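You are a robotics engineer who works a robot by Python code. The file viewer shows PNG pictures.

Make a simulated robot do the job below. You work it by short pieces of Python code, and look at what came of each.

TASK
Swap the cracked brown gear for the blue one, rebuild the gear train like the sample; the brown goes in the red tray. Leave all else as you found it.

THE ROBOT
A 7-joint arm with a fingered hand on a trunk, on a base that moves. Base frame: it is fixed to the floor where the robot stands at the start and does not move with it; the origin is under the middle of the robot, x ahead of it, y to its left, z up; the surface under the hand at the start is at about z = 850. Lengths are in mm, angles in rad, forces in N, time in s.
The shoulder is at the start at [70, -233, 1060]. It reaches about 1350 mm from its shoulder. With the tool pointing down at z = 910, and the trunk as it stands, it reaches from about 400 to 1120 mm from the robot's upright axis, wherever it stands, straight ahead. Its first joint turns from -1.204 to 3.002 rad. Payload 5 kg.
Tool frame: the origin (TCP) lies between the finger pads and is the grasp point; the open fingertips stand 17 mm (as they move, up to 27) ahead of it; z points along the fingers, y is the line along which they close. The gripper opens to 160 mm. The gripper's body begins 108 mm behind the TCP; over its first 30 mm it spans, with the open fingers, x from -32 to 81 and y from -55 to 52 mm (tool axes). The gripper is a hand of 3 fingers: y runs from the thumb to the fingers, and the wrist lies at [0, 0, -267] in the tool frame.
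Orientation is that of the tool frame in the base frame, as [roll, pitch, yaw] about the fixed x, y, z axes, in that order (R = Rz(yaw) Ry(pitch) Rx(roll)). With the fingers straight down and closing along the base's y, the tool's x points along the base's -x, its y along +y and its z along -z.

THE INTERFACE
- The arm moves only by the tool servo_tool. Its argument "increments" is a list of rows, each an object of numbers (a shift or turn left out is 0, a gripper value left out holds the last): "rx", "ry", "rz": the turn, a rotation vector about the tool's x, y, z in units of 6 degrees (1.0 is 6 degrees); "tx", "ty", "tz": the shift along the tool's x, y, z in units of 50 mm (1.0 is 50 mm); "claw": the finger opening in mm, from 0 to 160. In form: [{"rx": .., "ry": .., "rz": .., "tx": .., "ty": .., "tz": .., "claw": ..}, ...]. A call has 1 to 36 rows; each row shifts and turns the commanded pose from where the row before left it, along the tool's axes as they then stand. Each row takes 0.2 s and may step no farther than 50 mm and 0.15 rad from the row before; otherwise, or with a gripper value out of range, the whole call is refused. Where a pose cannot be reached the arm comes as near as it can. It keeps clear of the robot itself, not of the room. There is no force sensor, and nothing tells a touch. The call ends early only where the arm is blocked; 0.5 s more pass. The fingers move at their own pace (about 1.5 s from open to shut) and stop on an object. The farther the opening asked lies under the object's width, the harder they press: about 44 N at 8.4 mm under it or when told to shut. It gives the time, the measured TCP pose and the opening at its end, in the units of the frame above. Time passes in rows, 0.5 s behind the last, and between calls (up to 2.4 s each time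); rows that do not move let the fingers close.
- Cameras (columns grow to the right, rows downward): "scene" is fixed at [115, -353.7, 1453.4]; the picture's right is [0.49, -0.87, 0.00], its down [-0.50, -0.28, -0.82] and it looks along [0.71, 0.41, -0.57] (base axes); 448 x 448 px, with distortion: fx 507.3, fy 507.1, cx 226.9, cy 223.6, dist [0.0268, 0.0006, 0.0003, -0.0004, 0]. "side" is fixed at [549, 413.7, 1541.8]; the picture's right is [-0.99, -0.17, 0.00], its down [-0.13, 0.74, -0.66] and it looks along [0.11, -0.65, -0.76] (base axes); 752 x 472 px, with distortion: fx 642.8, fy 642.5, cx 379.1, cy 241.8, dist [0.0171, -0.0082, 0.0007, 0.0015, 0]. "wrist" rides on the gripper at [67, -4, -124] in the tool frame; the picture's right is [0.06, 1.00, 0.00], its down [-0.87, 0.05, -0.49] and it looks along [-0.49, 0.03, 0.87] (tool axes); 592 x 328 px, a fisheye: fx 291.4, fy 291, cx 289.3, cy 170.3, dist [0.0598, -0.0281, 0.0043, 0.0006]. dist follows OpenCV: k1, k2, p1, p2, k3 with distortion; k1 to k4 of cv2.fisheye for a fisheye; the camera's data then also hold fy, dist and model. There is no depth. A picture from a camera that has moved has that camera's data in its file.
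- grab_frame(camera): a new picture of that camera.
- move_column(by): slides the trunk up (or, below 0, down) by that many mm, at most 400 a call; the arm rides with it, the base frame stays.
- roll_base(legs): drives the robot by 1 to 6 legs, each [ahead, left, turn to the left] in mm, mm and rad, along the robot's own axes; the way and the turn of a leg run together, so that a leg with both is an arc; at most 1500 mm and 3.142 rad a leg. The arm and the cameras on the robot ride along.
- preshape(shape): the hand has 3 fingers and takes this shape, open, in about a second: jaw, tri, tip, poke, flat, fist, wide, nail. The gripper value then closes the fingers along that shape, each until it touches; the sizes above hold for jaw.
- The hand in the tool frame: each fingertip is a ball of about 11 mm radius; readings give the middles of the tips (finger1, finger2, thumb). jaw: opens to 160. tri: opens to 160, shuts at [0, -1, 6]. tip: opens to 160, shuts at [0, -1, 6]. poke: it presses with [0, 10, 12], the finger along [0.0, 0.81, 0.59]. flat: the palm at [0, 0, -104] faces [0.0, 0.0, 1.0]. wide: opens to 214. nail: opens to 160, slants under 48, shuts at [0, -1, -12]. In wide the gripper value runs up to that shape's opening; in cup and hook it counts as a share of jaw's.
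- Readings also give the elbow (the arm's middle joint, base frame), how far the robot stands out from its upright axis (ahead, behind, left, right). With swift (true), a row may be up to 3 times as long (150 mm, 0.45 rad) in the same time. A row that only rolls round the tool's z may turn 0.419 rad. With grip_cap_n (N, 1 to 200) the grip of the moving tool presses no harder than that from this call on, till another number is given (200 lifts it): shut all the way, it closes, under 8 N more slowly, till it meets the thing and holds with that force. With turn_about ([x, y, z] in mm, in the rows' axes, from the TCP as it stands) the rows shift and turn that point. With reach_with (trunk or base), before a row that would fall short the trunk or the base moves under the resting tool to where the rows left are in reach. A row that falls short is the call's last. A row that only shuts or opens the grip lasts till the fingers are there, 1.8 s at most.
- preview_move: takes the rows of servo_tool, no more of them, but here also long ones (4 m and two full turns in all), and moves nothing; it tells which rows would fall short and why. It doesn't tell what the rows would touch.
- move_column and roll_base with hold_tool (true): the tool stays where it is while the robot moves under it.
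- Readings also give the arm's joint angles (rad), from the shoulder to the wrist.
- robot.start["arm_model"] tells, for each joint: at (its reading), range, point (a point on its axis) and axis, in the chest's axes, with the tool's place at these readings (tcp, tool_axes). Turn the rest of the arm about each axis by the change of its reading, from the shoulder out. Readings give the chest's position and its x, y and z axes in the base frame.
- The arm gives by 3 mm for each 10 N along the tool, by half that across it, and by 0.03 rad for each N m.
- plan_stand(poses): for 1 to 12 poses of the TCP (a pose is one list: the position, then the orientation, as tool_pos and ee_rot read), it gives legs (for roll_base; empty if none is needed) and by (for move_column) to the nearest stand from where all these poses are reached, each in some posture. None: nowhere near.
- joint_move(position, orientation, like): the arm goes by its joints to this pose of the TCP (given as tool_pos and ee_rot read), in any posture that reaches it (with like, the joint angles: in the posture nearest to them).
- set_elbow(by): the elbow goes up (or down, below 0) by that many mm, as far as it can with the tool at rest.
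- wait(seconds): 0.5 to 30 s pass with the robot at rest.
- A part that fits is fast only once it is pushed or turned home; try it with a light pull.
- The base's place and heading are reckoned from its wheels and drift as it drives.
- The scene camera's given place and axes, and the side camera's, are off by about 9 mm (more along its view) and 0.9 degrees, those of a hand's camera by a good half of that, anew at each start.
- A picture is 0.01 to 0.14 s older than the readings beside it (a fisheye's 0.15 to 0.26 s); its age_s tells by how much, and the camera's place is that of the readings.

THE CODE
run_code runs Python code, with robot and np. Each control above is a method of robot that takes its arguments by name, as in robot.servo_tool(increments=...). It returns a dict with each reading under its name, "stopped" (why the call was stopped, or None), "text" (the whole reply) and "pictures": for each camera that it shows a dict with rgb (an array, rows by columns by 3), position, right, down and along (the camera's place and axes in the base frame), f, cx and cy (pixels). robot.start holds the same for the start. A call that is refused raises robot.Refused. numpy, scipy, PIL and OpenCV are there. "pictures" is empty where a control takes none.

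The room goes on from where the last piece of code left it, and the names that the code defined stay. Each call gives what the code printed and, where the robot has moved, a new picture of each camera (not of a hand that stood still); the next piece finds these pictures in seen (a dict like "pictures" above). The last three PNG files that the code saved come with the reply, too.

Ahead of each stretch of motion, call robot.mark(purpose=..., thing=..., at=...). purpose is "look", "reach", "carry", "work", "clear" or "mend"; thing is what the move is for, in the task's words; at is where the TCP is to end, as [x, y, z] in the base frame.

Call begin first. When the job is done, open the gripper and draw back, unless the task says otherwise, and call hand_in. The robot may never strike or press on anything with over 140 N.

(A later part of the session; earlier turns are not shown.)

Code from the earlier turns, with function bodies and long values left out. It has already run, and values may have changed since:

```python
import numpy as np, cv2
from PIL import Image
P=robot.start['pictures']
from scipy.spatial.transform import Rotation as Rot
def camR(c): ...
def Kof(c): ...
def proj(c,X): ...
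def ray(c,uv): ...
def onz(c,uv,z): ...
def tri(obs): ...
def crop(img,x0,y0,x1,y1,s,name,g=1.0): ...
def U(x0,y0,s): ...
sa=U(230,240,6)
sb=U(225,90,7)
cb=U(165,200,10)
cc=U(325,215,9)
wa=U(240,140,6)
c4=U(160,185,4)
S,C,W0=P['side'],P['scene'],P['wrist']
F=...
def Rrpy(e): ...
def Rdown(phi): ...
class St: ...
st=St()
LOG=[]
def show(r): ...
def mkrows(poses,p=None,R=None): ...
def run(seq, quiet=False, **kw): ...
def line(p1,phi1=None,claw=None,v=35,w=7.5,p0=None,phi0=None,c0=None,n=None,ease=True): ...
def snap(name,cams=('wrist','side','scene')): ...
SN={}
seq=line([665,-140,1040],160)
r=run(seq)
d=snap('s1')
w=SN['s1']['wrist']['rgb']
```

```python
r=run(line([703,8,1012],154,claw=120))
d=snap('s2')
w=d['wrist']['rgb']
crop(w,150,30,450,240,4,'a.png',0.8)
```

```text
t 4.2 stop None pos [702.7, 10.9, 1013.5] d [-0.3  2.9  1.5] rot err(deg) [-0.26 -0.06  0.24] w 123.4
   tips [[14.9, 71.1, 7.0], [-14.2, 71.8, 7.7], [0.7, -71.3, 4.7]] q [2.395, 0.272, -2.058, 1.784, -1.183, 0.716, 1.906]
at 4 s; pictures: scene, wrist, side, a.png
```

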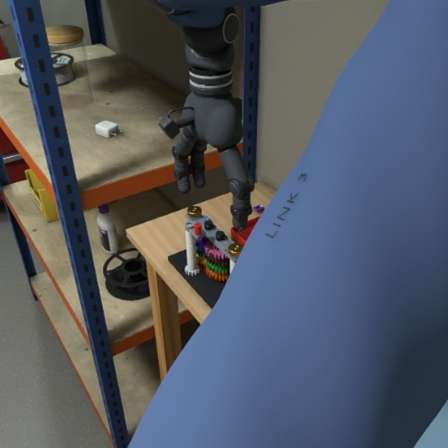

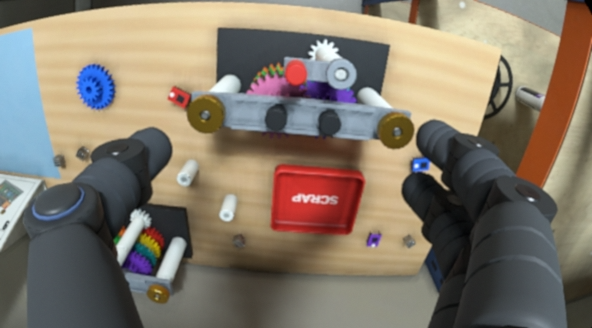

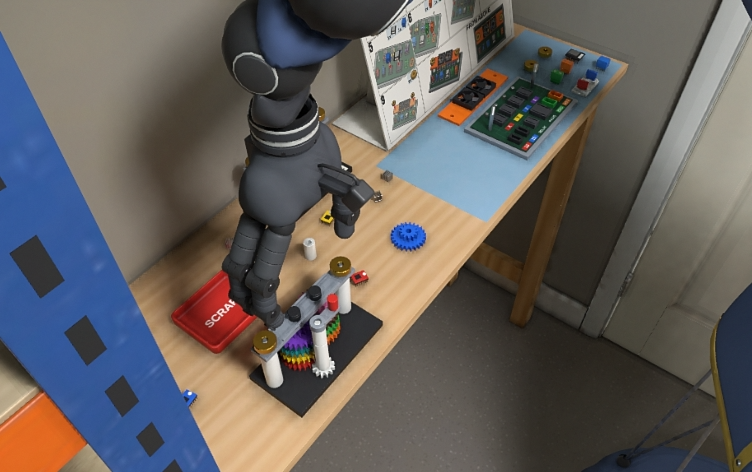

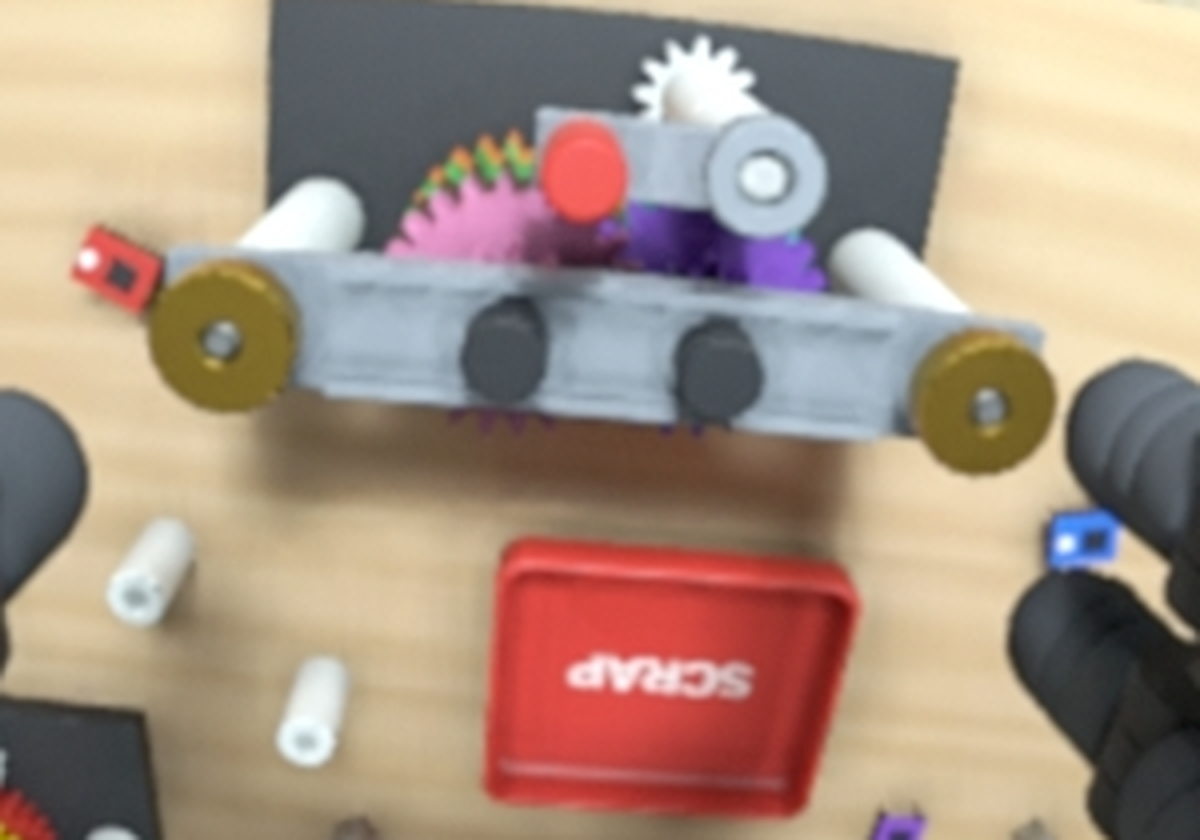

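```python
w=SN['s2']['wrist']['rgb']
crop(w,250,85,360,150,11,'a.png',0.6)
crop(SN['s0']['side']['rgb'],275,275,335,335,18,'b.png',0.6)
crop(SN['s0']['side']['rgb'],262,115,322,165,18,'c.png',0.6)
print(SN['s2']['r']['text'])
```

```text
clock: 4.2
tool_pos: [702.7, 10.9, 1013.5]
ee_rot: [-3.138, 0.003, 2.692]
width: 123.4
shape: jaw
fingertips: [[14.9, 71.1, 7.0], [-14.2, 71.8, 7.7], [0.7, -71.3, 4.7]]
joint angles: [2.395, 0.272, -2.058, 1.784, -1.183, 0.716, 1.906]
elbow: [454.9, -353.8, 1451.6]
joints allow a turn about the tool's z of: [1.047, -5.061]
trunk travel left (down, up): [-450.0, 490.0]
robot x, y, heading: [0.4, -1.5, 0.0]
stands out: [768.0, 280.0, 280.0, 441.0]
chest position: [3.1, -1.1, 1059.4]
chest axes: [[1.0, -0.0001, -0.0043], [0.0001, 1.0, 0.002], [0.0043, -0.002, 1.0]]
at 4 s; pictures: a.png, b.png, c.png
```

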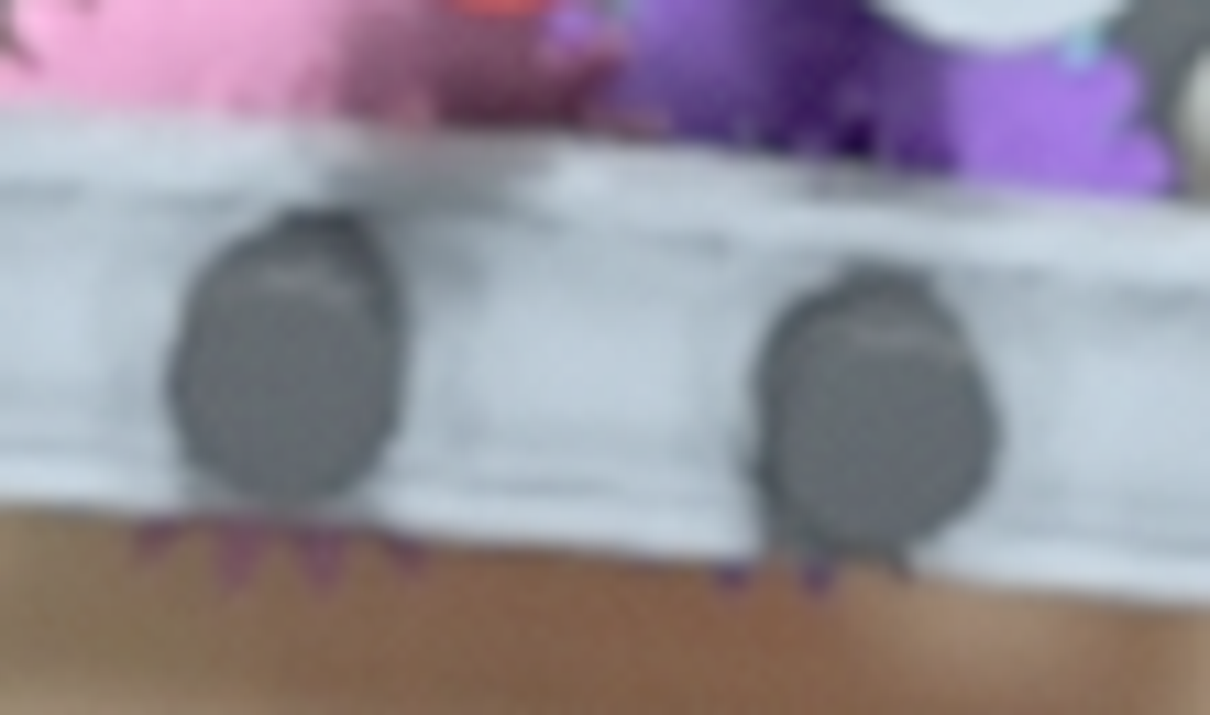

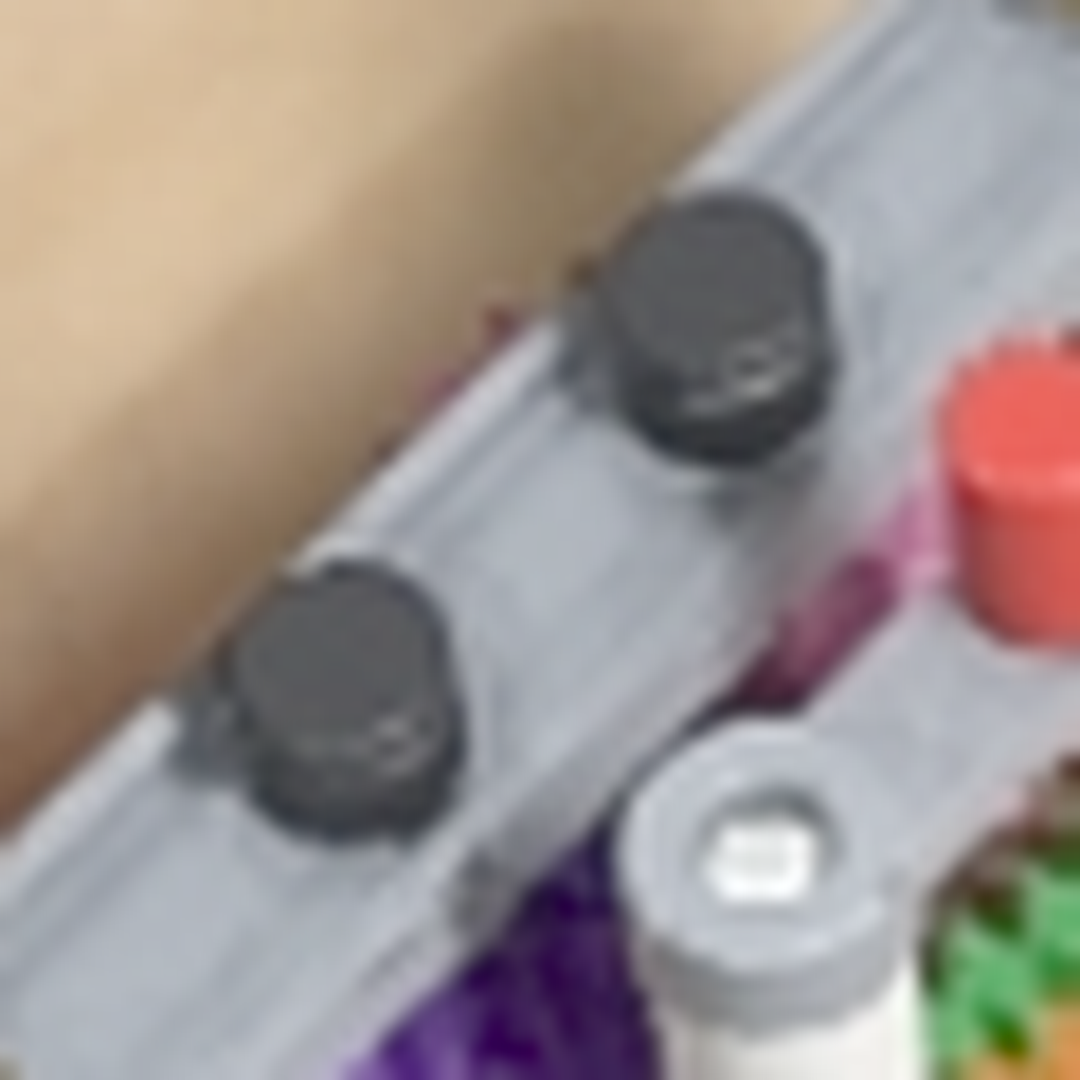

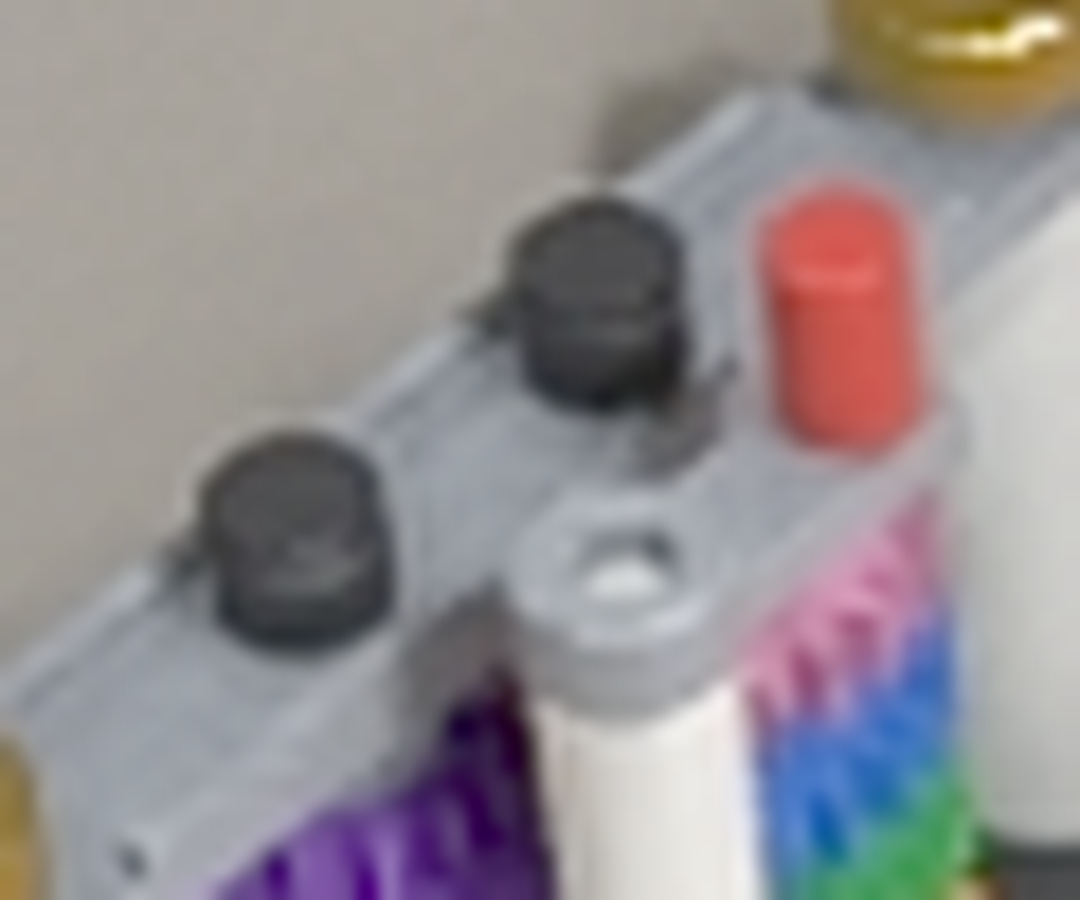

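```python
from PIL import ImageDraw
def toolpose(d): return np.array(d['r']['tool_pos'],float),Rrpy(d['r']['ee_rot'])
for n in ['s0','s1','s2']:
    d=SN[n]; p,R=toolpose(d); c=d['wrist']
    print(n,R.T@(c['position']-p),'\n',np.round(camR(c)@R,4).tolist())
def circ(c,r,n=72,z=None):
    a=np.linspace(0,2*np.pi,n+1); c=np.array(c,float)
    return c+np.stack([r*np.cos(a),r*np.sin(a),0*a],1)
def sph(cam,c,r,n=72):
    v=np.array(c)-cam['position'];D=np.linalg.norm(v);v/=D
    e1=np.cross(v,[0.3,1,0.1]);e1/=np.linalg.norm(e1);e2=np.cross(v,e1)
    a=np.linspace(0,2*np.pi,n+1); rr=r*np.sqrt(1-(r/D)**2)
    return np.array(c)-v*r*r/D+rr*(np.outer(np.cos(a),e1)+np.outer(np.sin(a),e2))
def over(cam,curves,box,s,name,g=0.8,pts=(),col=None,save=True):
    x0,y0,x1,y1=box; a=cam['rgb'][y0:y1,x0:x1]; a=(255*(a/255.)**g).astype(np.uint8)
    im=Image.fromarray(a).resize((a.shape[1]*s,a.shape[0]*s),Image.BICUBIC); dr=ImageDraw.Draw(im)
    cols=[(255,0,0),(0,255,0),(0,255,255),(255,255,0),(255,0,255)]
    for i,cv in enumerate(curves):
        q=(proj(cam,cv)-[x0,y0]+.5)*s-.5
        dr.line([tuple(v) for v in q],fill=col or cols[i%5],width=1)
    for p in pts:
        q=(proj(cam,p)[0]-[x0,y0]+.5)*s-.5
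        dr.line([q[0]-6,q[1],q[0]+6,q[1]],fill=(255,0,0));dr.line([q[0],q[1]-6,q[0],q[1]+6],fill=(255,0,0))
    if save: im.save(name)
    return im
def tipsW(d):
    p,R=toolpose(d); return [p+R@np.array(t) for t in d['r']['fingertips']]
d=SN['s2']; c=d['wrist']
over(c,[sph(c,t,11) for t in tipsW(d)],(100,100,480,240),4,'a.png',0.6)
d=SN['s1']; c=d['wrist']
over(c,[sph(c,t,11) for t in tipsW(d)],(70,100,510,240),3,'b.png',0.6)
d=SN['s2']; c=d['side']
over(c,[sph(c,t,11) for t in tipsW(d)],(210,170,390,350),6,'c.png',0.6)
```

```text
s0 [  64.32   -2.87 -122.74] 
 [[0.0631, 0.9981, -0.0005], [-0.8687, 0.0546, -0.4922], [-0.4913, 0.0316, 0.8704]]
s1 [  66.21   -2.52 -123.03] 
 [[0.0636, 0.9979, 0.0014], [-0.8698, 0.0562, -0.4902], [-0.4892, 0.03, 0.8717]]
s2 [  65.17   -4.53 -123.28] 
 [[0.0609, 0.9981, -0.0014], [-0.8688, 0.0524, -0.4922], [-0.4912, 0.0311, 0.8705]]
at 4 s; pictures: a.png, b.png, c.png
```

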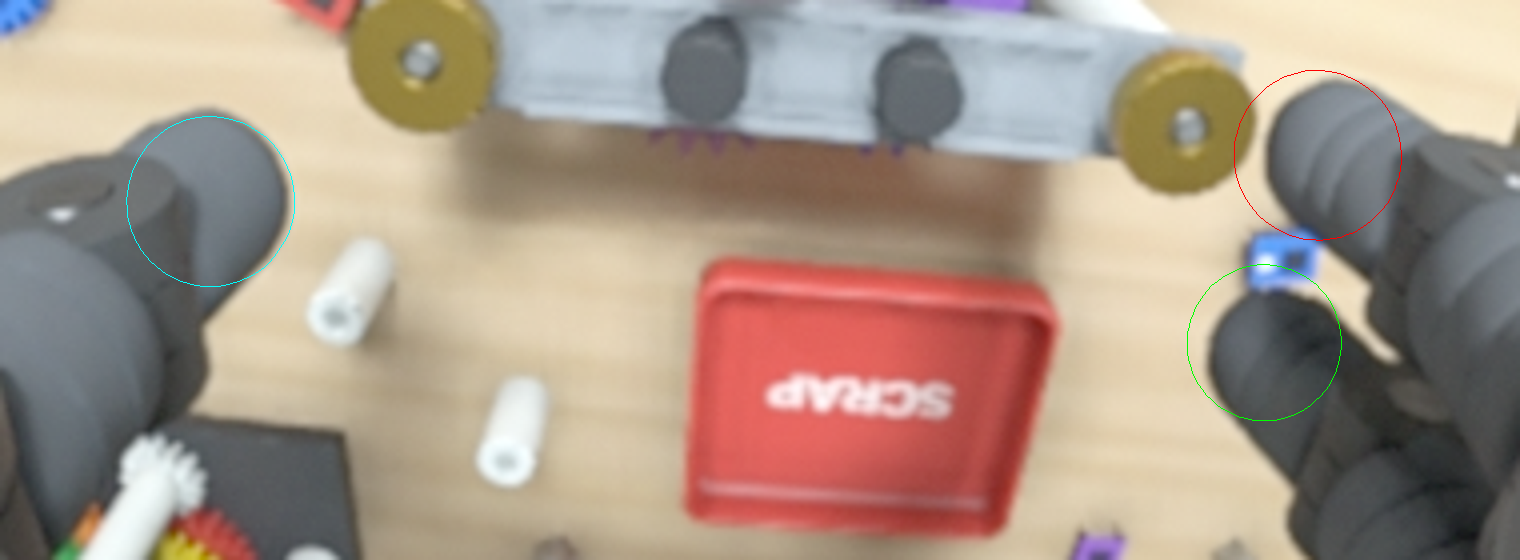

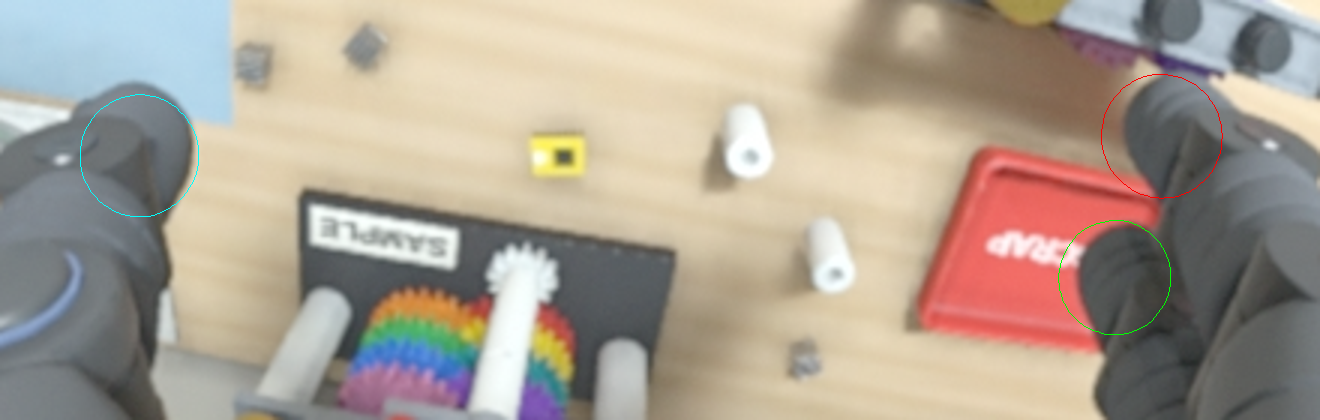

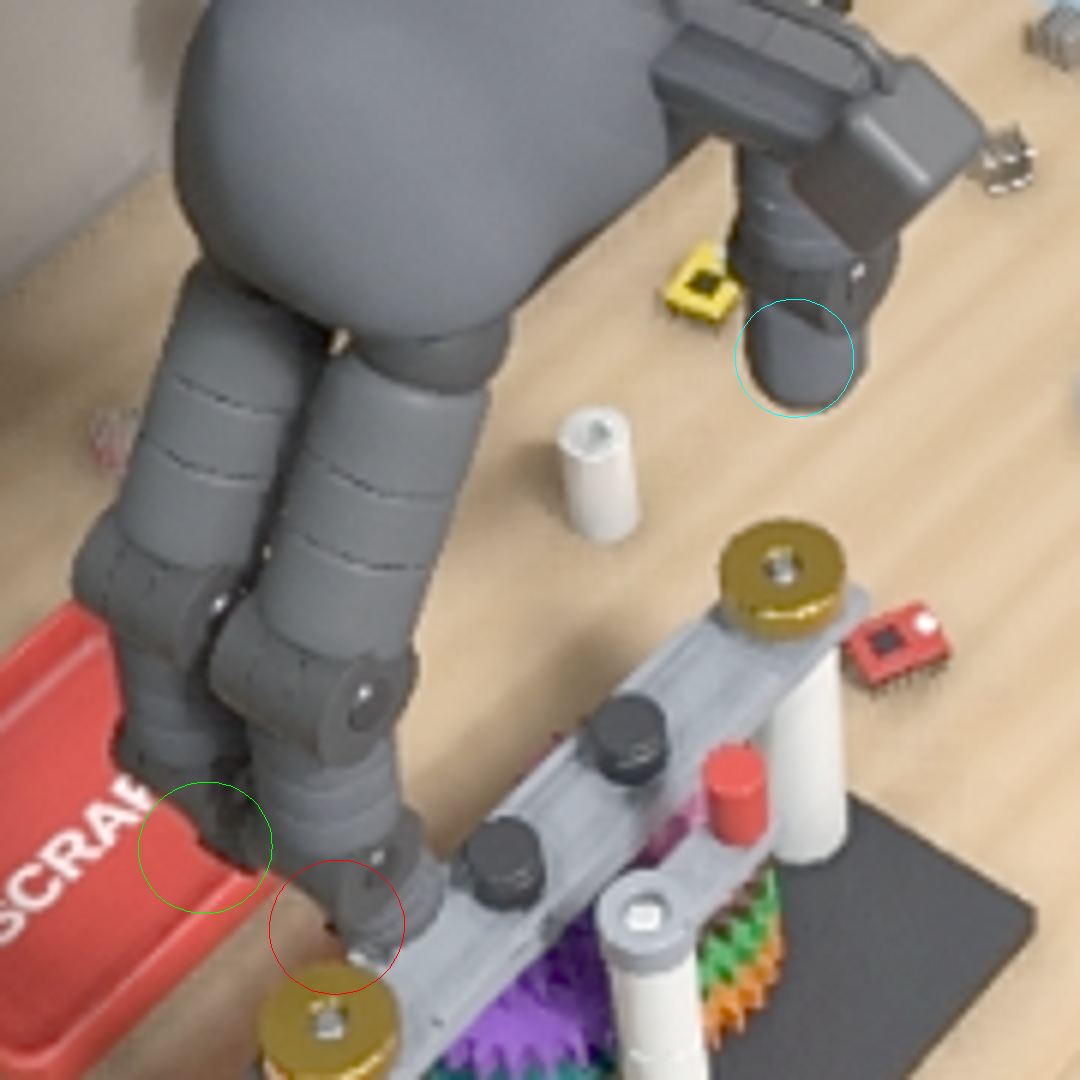

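```python
from scipy.optimize import least_squares
a1=U(350,10,6); b1=U(140,155,7); a2=U(150,30,4); f1=U(0,0,2)
OBS={}  # name -> list of (viewkey,uv)
def key(c): return 'side' if c is S else 'scene' if c is C else 's0'
for k,o in F.items(): OBS[k]=[(key(c),uv) for c,uv in o]
OBS['blue']=[('side',U(380,210,16)(457,335)),('scene',c4(555,640)),('s0',U(360,45,14)(513,486)),('s1',f1(461,91))]
def add(v,dct):
    for k,uv in dct.items(): OBS.setdefault(k,[]).append((v,uv))
add('s1',dict(nutB=a1(395,488),nutA=a1(1070,712),h2=a1(678,573),h1=a1(863,635),red=a1(938,395),crank=a1(1005,430),FR=a1(190,47),FL=a1(908,318),
 snutB=b1(107,672),snutA=b1(943,820),sred=b1(425,693),scrank=b1(645,650),sFR=b1(218,72),sFL=b1(1085,212),sl2=U(70,100,3)(751,157),sl1=U(70,100,3)(834,273)))
add('s2',dict(nutB=a2(221,343),nutA=a2(989,407),h2=a2(503,360),h1=a2(720,378),red=a2(583,173),crank=a2(765,177),FL=a2(957,61),sl2=a2(137,594),sl1=a2(305,740),sFL=a2(143,715)))
add('s0',dict(FR=U(470,95,8)(195,78),red=U(470,95,8)(787,712)))
def withpose(c,pos,Rc):
    d=dict(c); d['position']=pos; d['right'],d['down'],d['along']=Rc[0],Rc[1],Rc[2]; return d
def ortho(M):
    u,_,v=np.linalg.svd(M); return u@v
def adj(c,x,Rt=np.eye(3)):
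    # shift x[:3] and rotation x[3:6] given in axes Rt
    dR=Rot.from_rotvec(Rt@x[3:6]).as_matrix()
    return withpose(c,c['position']+Rt@x[:3],ortho(camR(c))@dR.T)
def BA(views,sp=0.8,sr=0.002,verbose=True):
    names=list(OBS)
    base={'side':S,'scene':C}; base.update({v:SN[v]['wrist'] for v in views})
    X0=np.array([tri([(base[v],uv) for v,uv in OBS[k]])[0] for k in names])
    nv=len(views)
    def cams(x):
        o={'side':adj(S,x[0:6]),'scene':adj(C,x[6:12])}
        for i,v in enumerate(views):
            Rt=toolpose(SN[v])[1]
            o[v]=adj(adj(base[v],x[12:18],Rt),x[18+6*i:24+6*i])
        return o
    def res(x):
        cs=cams(x); X=x[18+6*nv:].reshape(-1,3); r=[]
        for v in cs:
            idx=[(i,uv) for i,k in enumerate(names) for vv,uv in OBS[k] if vv==v]
            if idx: r.append(((proj(cs[v],X[[i for i,_ in idx]])-np.array([uv for _,uv in idx]))/0.4).ravel())
        r+= [x[0:3]/7,x[3:6]/0.011,x[6:9]/7,x[9:12]/0.011,x[12:15]/3.5,x[15:18]/0.006]
        for i in range(nv): r+=[x[18+6*i:21+6*i]/sp,x[21+6*i:24+6*i]/sr]
        return np.concatenate(r)
    x0=np.r_[np.zeros(18+6*nv),X0.ravel()]
    s=least_squares(res,x0,loss='soft_l1',x_scale='jac')
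    x=s.x; cs=cams(x); X=dict(zip(names,x[18+6*nv:].reshape(-1,3)))
    if verbose:
        print('cost',s.cost); 
        for n,i in (('side',0),('scene',6),('mount',12)): print(n,x[i:i+3],np.degrees(x[i+3:i+6]))
        for i,v in enumerate(views): print(v,x[18+6*i:21+6*i],np.degrees(x[21+6*i:24+6*i]))
        for k in names: print(k,X[k],'maxres %.1f'%max(np.abs(proj(cs[v],X[k])[0]-uv).max() for v,uv in OBS[k]))
    return x,cs,X
xb,CS,XW=BA(['s0','s1','s2'])
print(np.linalg.norm(XW['nutA']-XW['nutB']),np.linalg.norm(XW['h1']-XW['h2']),np.linalg.norm(XW['snutA']-XW['snutB']))
```

```text
cost 40.48497733780715
side [-0.32  9.91 13.45] [ 0.37 -0.41 -0.06]
scene [ 1.76  6.   -2.67] [ 0.06  0.4  -0.11]
mount [-3.48 -0.37  1.  ] [-0.1  -0.27 -0.29]
s0 [-0.44  0.41  0.51] [0.05 0.   0.09]
s1 [ 1.7  -1.17 -1.46] [ 0.04  0.   -0.04]
s2 [-0.4   0.16  0.23] [-0.11 -0.   -0.01]
nutA [739.83  75.16 954.83] maxres 0.4
nutB [680.66 -41.97 954.58] maxres 0.4
h1 [718.67  32.59 953.05] maxres 0.5
h2 [702.36   0.13 952.89] maxres 0.4
red [673.69  25.28 979.67] maxres 0.6
crank [686.29  49.3  965.  ] maxres 0.5
FL [699.91 111.25 861.63] maxres 0.8
FR [627.84 -30.91 860.53] maxres 0.9
snutA [ 835.99 -203.59  955.83] maxres 0.4
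snutB [ 776.15 -320.76  955.86] maxres 0.6
sh2 [ 797.8  -278.77  953.12] maxres 0.4
sred [ 769.63 -253.35  980.16] maxres 0.4
scrank [ 781.7  -229.26  965.6 ] maxres 0.7
sFL [ 794.49 -167.43  860.53] maxres 0.9
sFR [ 723.42 -308.12  860.85] maxres 1.2
sl1 [ 804.29 -107.13  885.87] maxres 0.4
sl2 [ 746.21 -127.03  885.42] maxres 0.5
blue [ 615.74 -184.17  868.76] maxres 0.4
131.2222354957294 36.32557961933019 131.57214270025437
at 4 s; pictures: none, as the robot has not moved
```

```python
G=St()
G.o=(XW['nutA']+XW['nutB'])/2; G.o[2]=0
uu=XW['nutA']-XW['nutB']; uu[2]=0; G.u=uu/np.linalg.norm(uu); G.v=np.array([-G.u[1],G.u[0],0]); G.ang=np.degrees(np.arctan2(G.u[1],G.u[0]))
def gw(u,v,z): return G.o+u*G.u+v*G.v+np.array([0,0,z])
def wg(X): X=np.array(X,float); return np.stack([(X-G.o)@G.u,(X-G.o)@G.v,X[...,2]],-1)
print(G.o,G.ang)
for k in XW: print(k,wg(XW[k]))
def rect(u0,u1,v0,v1,z):
    P_=[gw(u0,v0,z),gw(u1,v0,z),gw(u1,v1,z),gw(u0,v1,z),gw(u0,v0,z)]
    return np.concatenate([np.linspace(P_[i],P_[i+1],12) for i in range(4)])
def model():
    cv=[]
    for s in (1,-1):
        cv+=[circ(gw(s*65.6,0,954.7),12.3),circ(gw(s*65.6,0,945.7),12.3),circ(gw(s*18.1,0,953),7),circ(gw(s*18.1,0,945),7),circ(gw(s*65.6,0,860.7),10)]
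    cv+=[rect(-77,77,-11,11,942),rect(-79.5,79.5,-20,52,860.7),circ(gw(18.1,36.2,965),9),circ(gw(-9,36.2,979.7),6)]
    return cv
def cam_of(name,cam):
    c=dict(CS[cam if cam!='wrist' else name]); c['rgb']=SN[name][cam]['rgb']; return c
over(cam_of('s0','side'),model(),(240,245,390,420),7,'a.png')
over(cam_of('s0','scene'),model(),(165,200,265,315),10,'b.png')
over(cam_of('s1','wrist'),model(),(350,10,550,150),6,'c.png')
```

```text
[710.24  16.6    0.  ] 63.19896924490618
nutA [ 65.61   0.   954.83]
nutB [-65.61  -0.   954.58]
h1 [ 18.08  -0.31 953.05]
h2 [-18.25  -0.39 952.89]
red [ -8.73  36.55 979.67]
crank [ 18.39  36.13 965.  ]
FL [ 79.83  51.9  861.63]
FR [-79.56  52.13 860.53]
snutA [-139.83 -211.51  955.83]
snutB [-271.4  -210.94  955.86]
sh2 [-224.16 -211.33  953.12]
sred [-214.17 -174.72  980.16]
scrank [-187.23 -174.63  965.6 ]
sFL [-126.27 -158.17  860.53]
sFR [-283.9  -158.17  860.85]
sl1 [ -68.04 -139.73  885.87]
sl2 [-111.98  -96.86  885.42]
blue [-221.81   -6.17  868.76]
at 4 s; pictures: a.png, b.png, c.png
```

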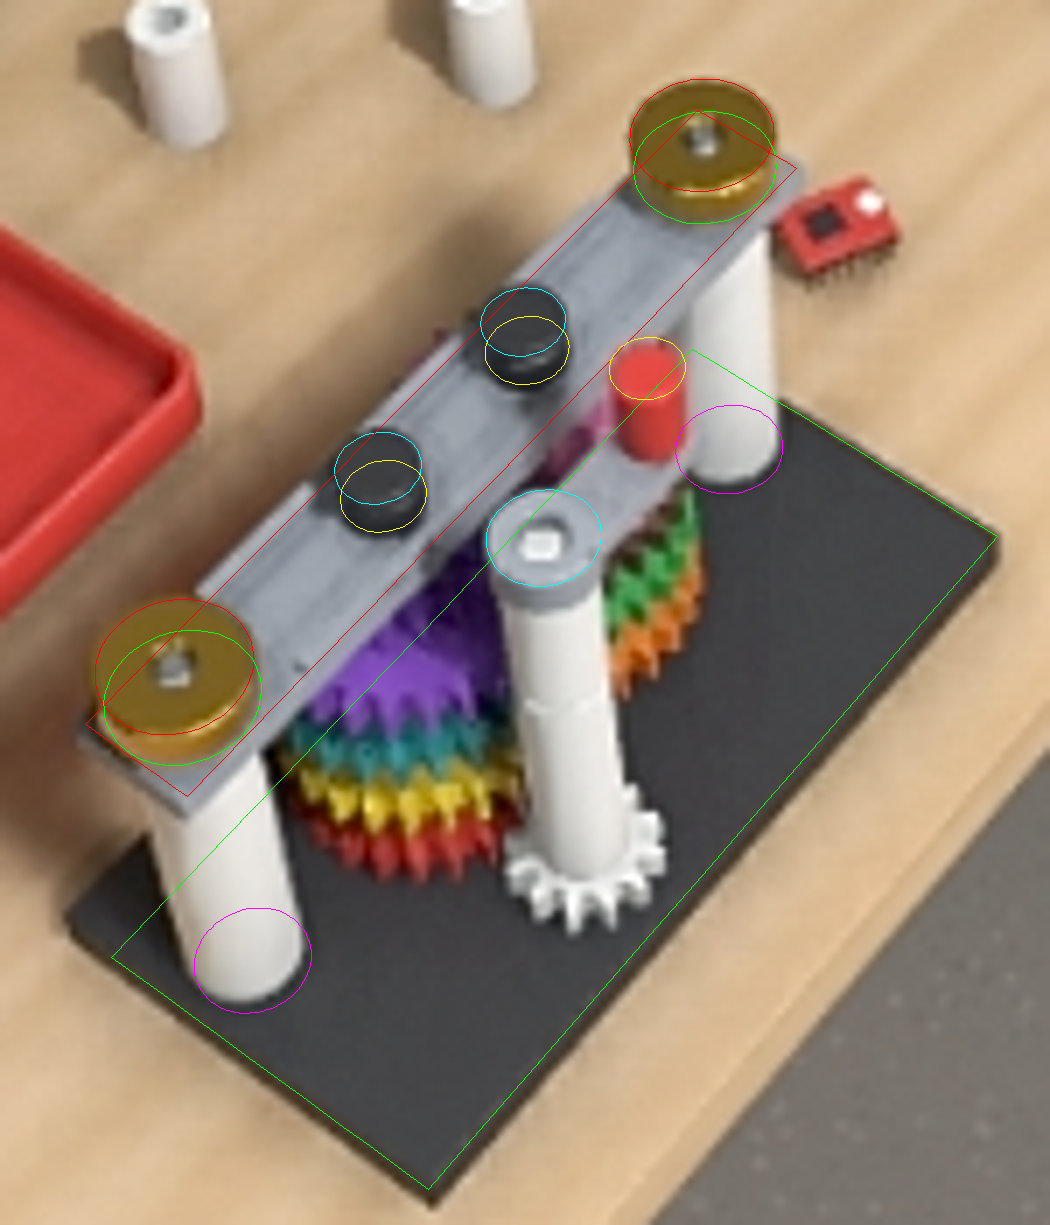

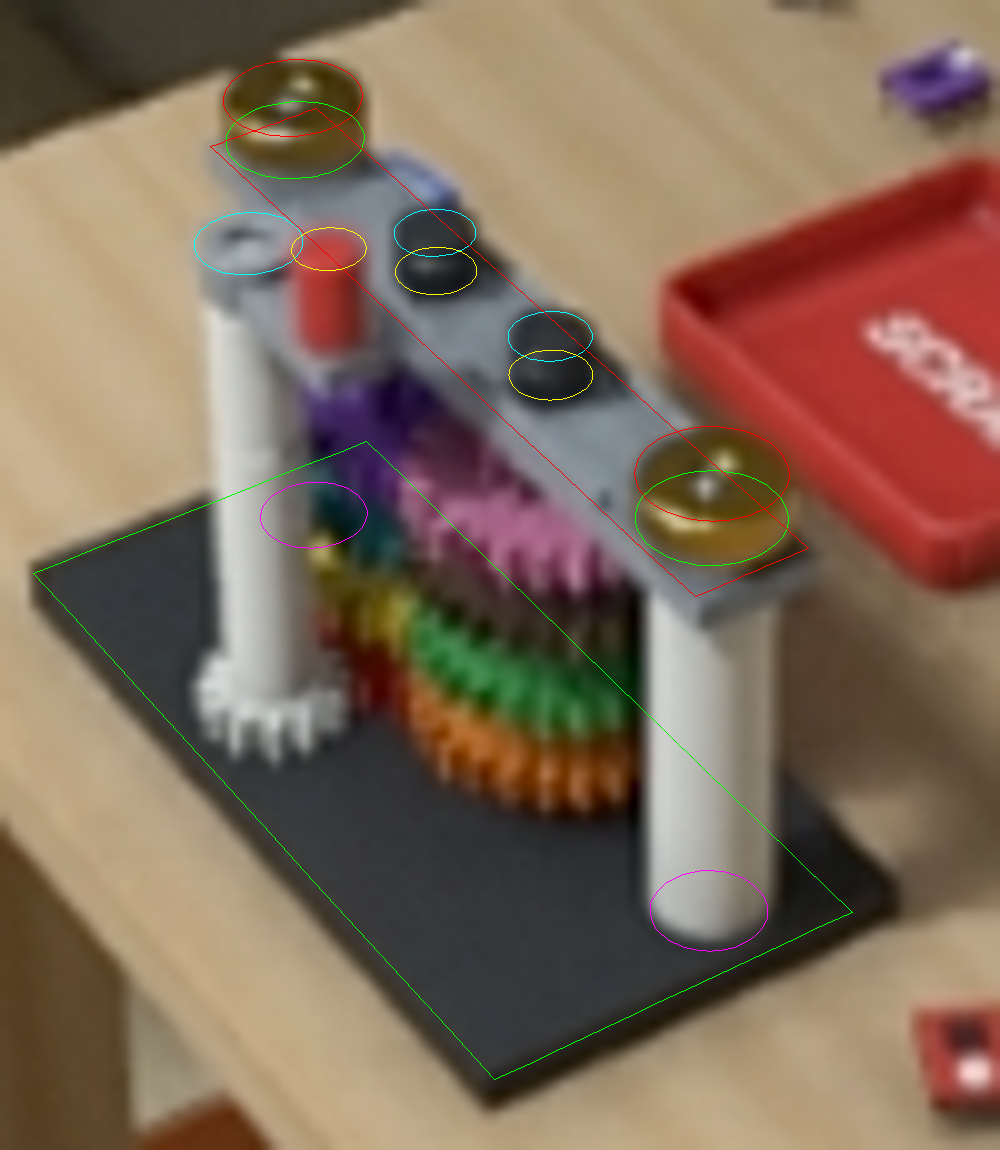

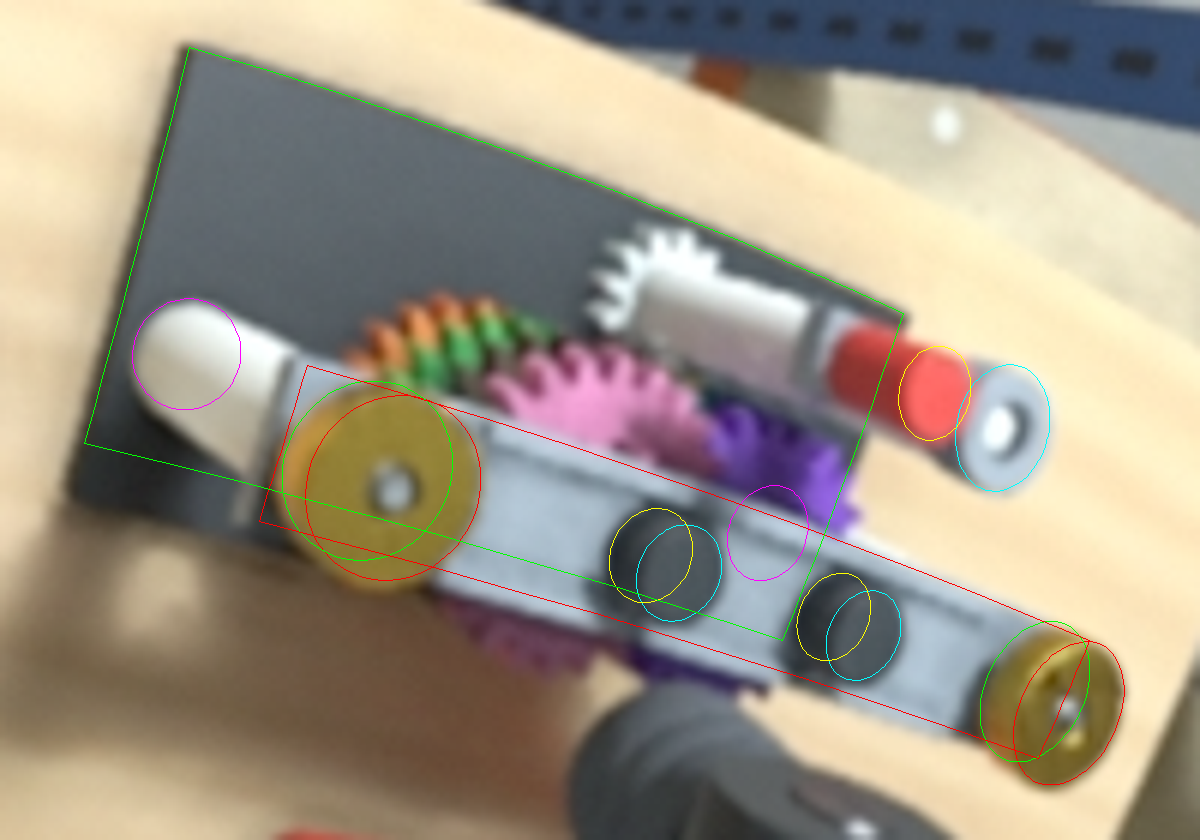

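```python
def tr(obs):
    X,r=tri([(CS[v],uv) for v,uv in obs]); return wg(X),r
o7=U(240,245,7)
print('end A front top',tr([('side',o7(186,800)),('scene',cb(212,150)),('s2',a2(1041,333))]))
print('end B front top',tr([('side',o7(803,168)),('scene',cb(700,607)),('s1',a1(297,360)),('s2',a2(168,255))]))
print('rib A rear top',tr([('side',o7(198,589)),('s2',a2(880,438)),('s1',a1(940,733))]))
print('rib B rear top',tr([('side',o7(598,195)),('s2',a2(328,396)),('s1',a1(437,597))]))
def model():
    cv=[]
    for s in (1,-1):
        cv+=[circ(gw(s*65.6,0,954.7),12.5),circ(gw(s*65.6,0,946),12.5)]
    cv+=[rect(-78,78,-12,12,941),rect(-47,47,-12,-9,945),rect(-47,47,9,12,945),rect(-78,78,-12,12,936)]
    return cv
over(cam_of('s2','wrist'),model(),(180,80,300,145),10,'a.png',0.9)
over(cam_of('s2','wrist'),model(),(310,90,430,155),10,'b.png',0.9)
over(cam_of('s0','side'),model(),(245,310,305,370),18,'c.png',0.9)
```

```text
end A front top (array([ 77.63,  10.67, 941.24]), [array([-0.3,  0.1]), array([-0.1, -0.2]), array([-0.9, -0.3])])
end B front top (array([-78.46,  11.17, 941.07]), [array([-0.1, -0.2]), array([-0.1, -0. ]), array([-0.3,  0.1]), array([ 0.3, -0.4])])
rib A rear top (array([ 49.67, -11.86, 945.25]), [array([-0.1,  0.4]), array([-1.2, -0.1]), array([0.6, 0.3])])
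rib B rear top (array([-49.7 , -12.77, 945.08]), [array([-1.3, -0.2]), array([-0.9,  0.2]), array([ 0.1, -1.8])])
at 4 s; pictures: a.png, b.png, c.png
```

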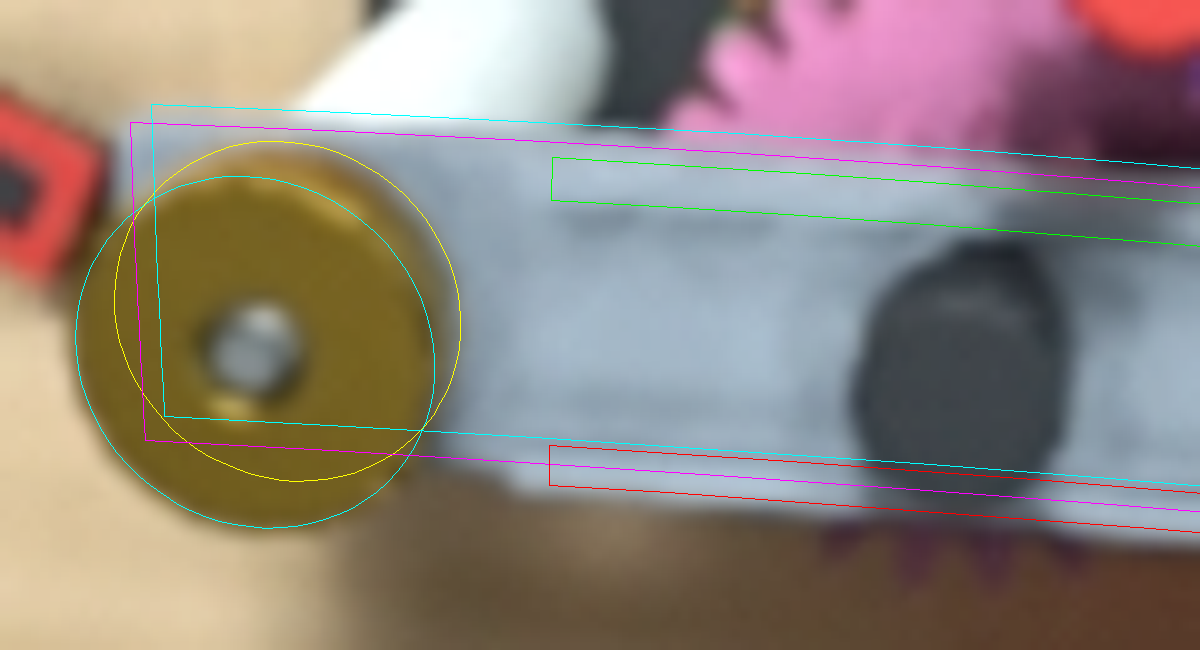

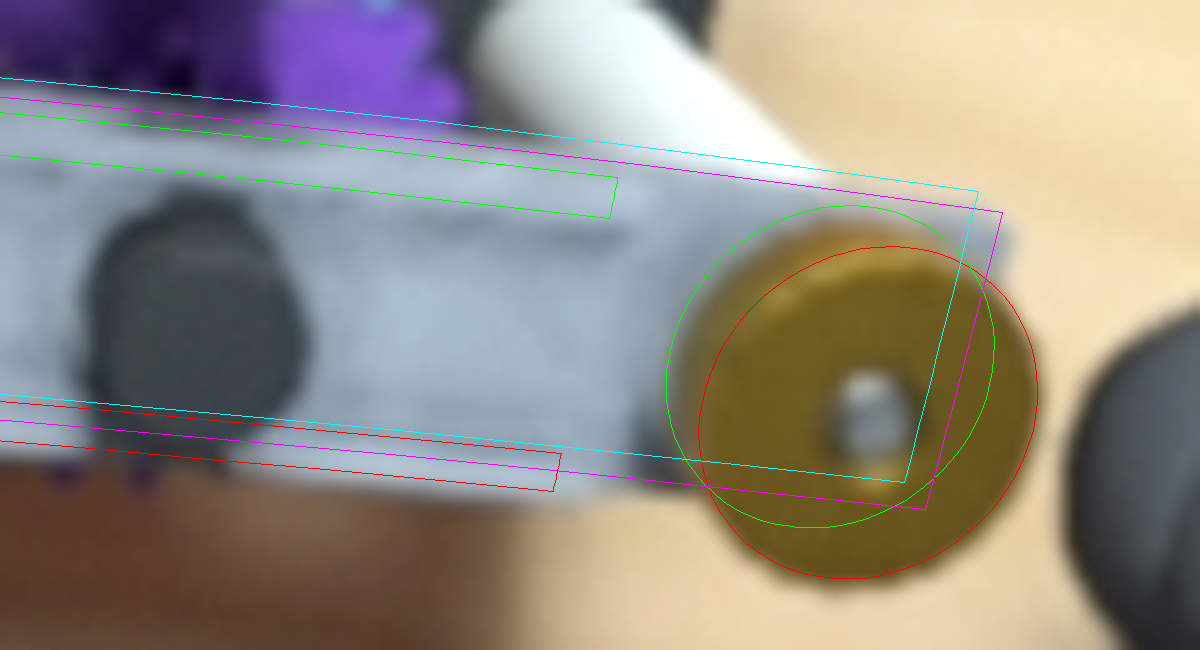

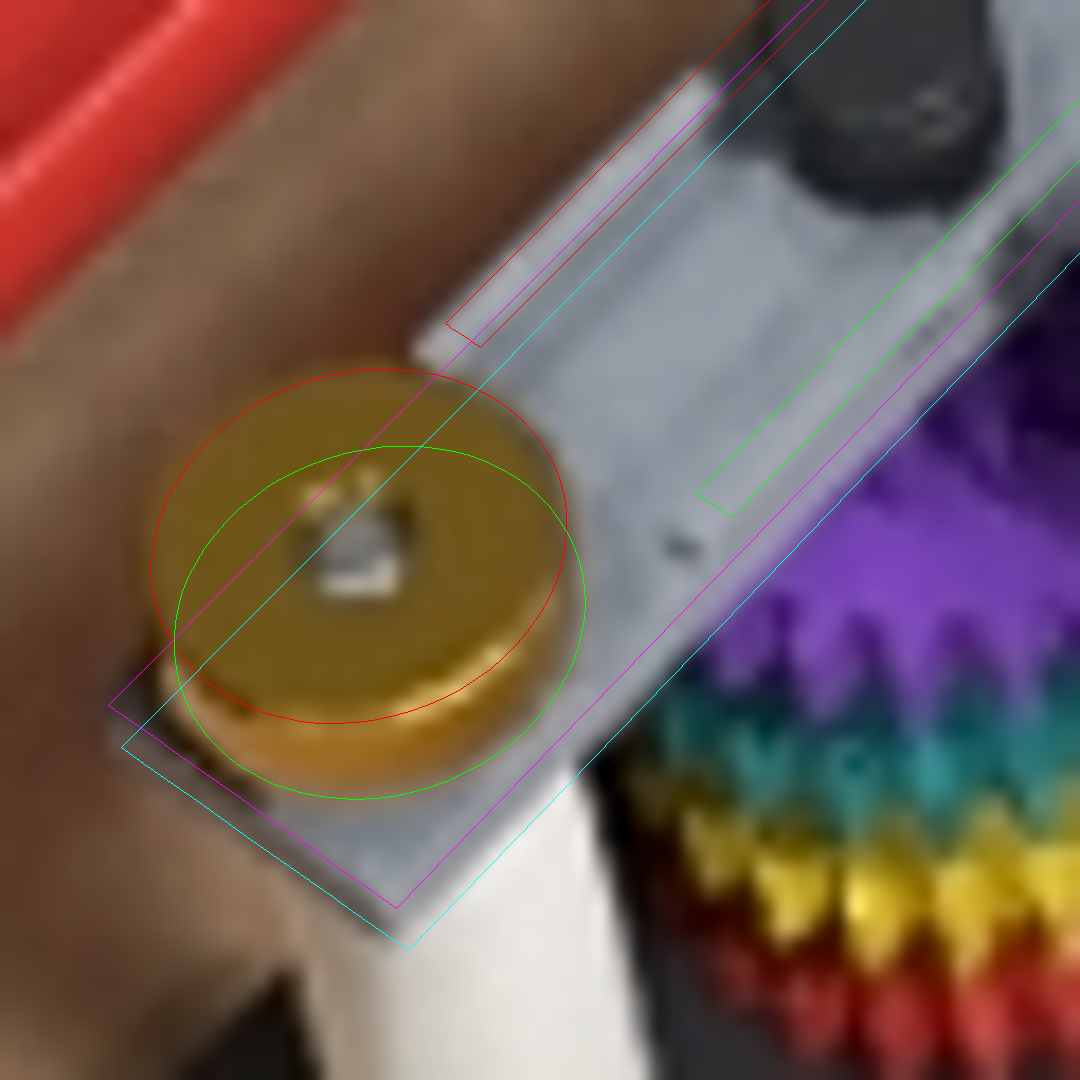

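```python
def smooth(s): s=np.clip(s,0,1); return 3*s**2-2*s**3
def ease(s): s=np.clip(s,0,1); return 0.5*s+0.5*smooth(s)
def hop(p1,phi1=None,claw=None,zc=None,n=None,v=35,w=7.5,up=0.3,dn=0.3,cl=(0,0.7),lat=(0,1)):
    # lateral move with a blended rise to zc and descent to p1
    p0=st.p.copy(); p1=np.array(p1,float); phi0=st.phi; phi1=phi0 if phi1 is None else phi1; c0=st.claw
    zc=max(p0[2],p1[2]) if zc is None else zc
    if n is None:
        n=int(np.ceil(max(np.linalg.norm((p1-p0)[:2])/v,abs(phi1-phi0)/w)*1.25/(lat[1]-lat[0])))
        n=max(n,int(np.ceil((zc-p0[2])/25/up)),int(np.ceil((zc-p1[2])/25/dn)),3)
    seq=[]
    for s in np.arange(1,n+1)/n:
        k=ease((s-lat[0])/(lat[1]-lat[0])); p=p0+(p1-p0)*k
        p[2]=p0[2]+(zc-p0[2])*ease(s/up)+(p1[2]-zc)*ease((s-1+dn)/dn)
        seq.append((p,phi0+(phi1-phi0)*k,None if claw is None else c0+(claw-c0)*float(np.clip((s-cl[0])/(cl[1]-cl[0]),0,1))))
    return seq
def tcp_for(center,phi,off): 
    return np.array(center,float)-Rdown(phi)@np.array([off[0],off[1],0.])
nA=XW['nutA'].copy()
tgt=tcp_for([nA[0]-0.3,nA[1]-2,985],108,(0,2.2))
r=run(hop(tgt,108,claw=36,n=10,dn=0.35,lat=(0,0.85)))
d=snap('s3'); print(d['r']['text'])
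crop(d['wrist']['rgb'],150,30,450,240,4,'a.png',0.7)
crop(d['side']['rgb'],200,240,380,420,6,'b.png',0.7)
```

```text
t 6.6 stop None pos [737.3, 73.9, 987.4] d [-0.14  1.42  2.4 ] rot err(deg) [ 0.1   0.25 -0.05] w 36.4
   tips [[15.3, 28.3, 5.7], [-15.7, 28.0, 6.0], [-0.1, -30.1, 5.1]] q [2.281, 0.175, -1.99, 1.642, -1.246, 0.677, 2.688]
clock: 6.6
tool_pos: [737.3, 73.9, 987.4]
ee_rot: [-3.138, -0.003, 1.884]
width: 36.4
shape: jaw
fingertips: [[15.3, 28.3, 5.7], [-15.7, 28.0, 6.0], [-0.1, -30.1, 5.1]]
joint angles: [2.281, 0.175, -1.99, 1.642, -1.246, 0.677, 2.688]
elbow: [502.9, -298.3, 1414.8]
joints allow a turn about the tool's z of: [0.349, -5.934]
trunk travel left (down, up): [-450.0, 490.0]
robot x, y, heading: [0.4, -1.5, 0.0]
stands out: [818.0, 280.0, 280.0, 384.0]
chest position: [3.6, -0.8, 1059.3]
chest axes: [[1.0, 0.0, -0.0047], [0.0, 1.0, 0.0018], [0.0047, -0.0018, 1.0]]
at 7 s; pictures: scene, wrist, side, a.png, b.png
```

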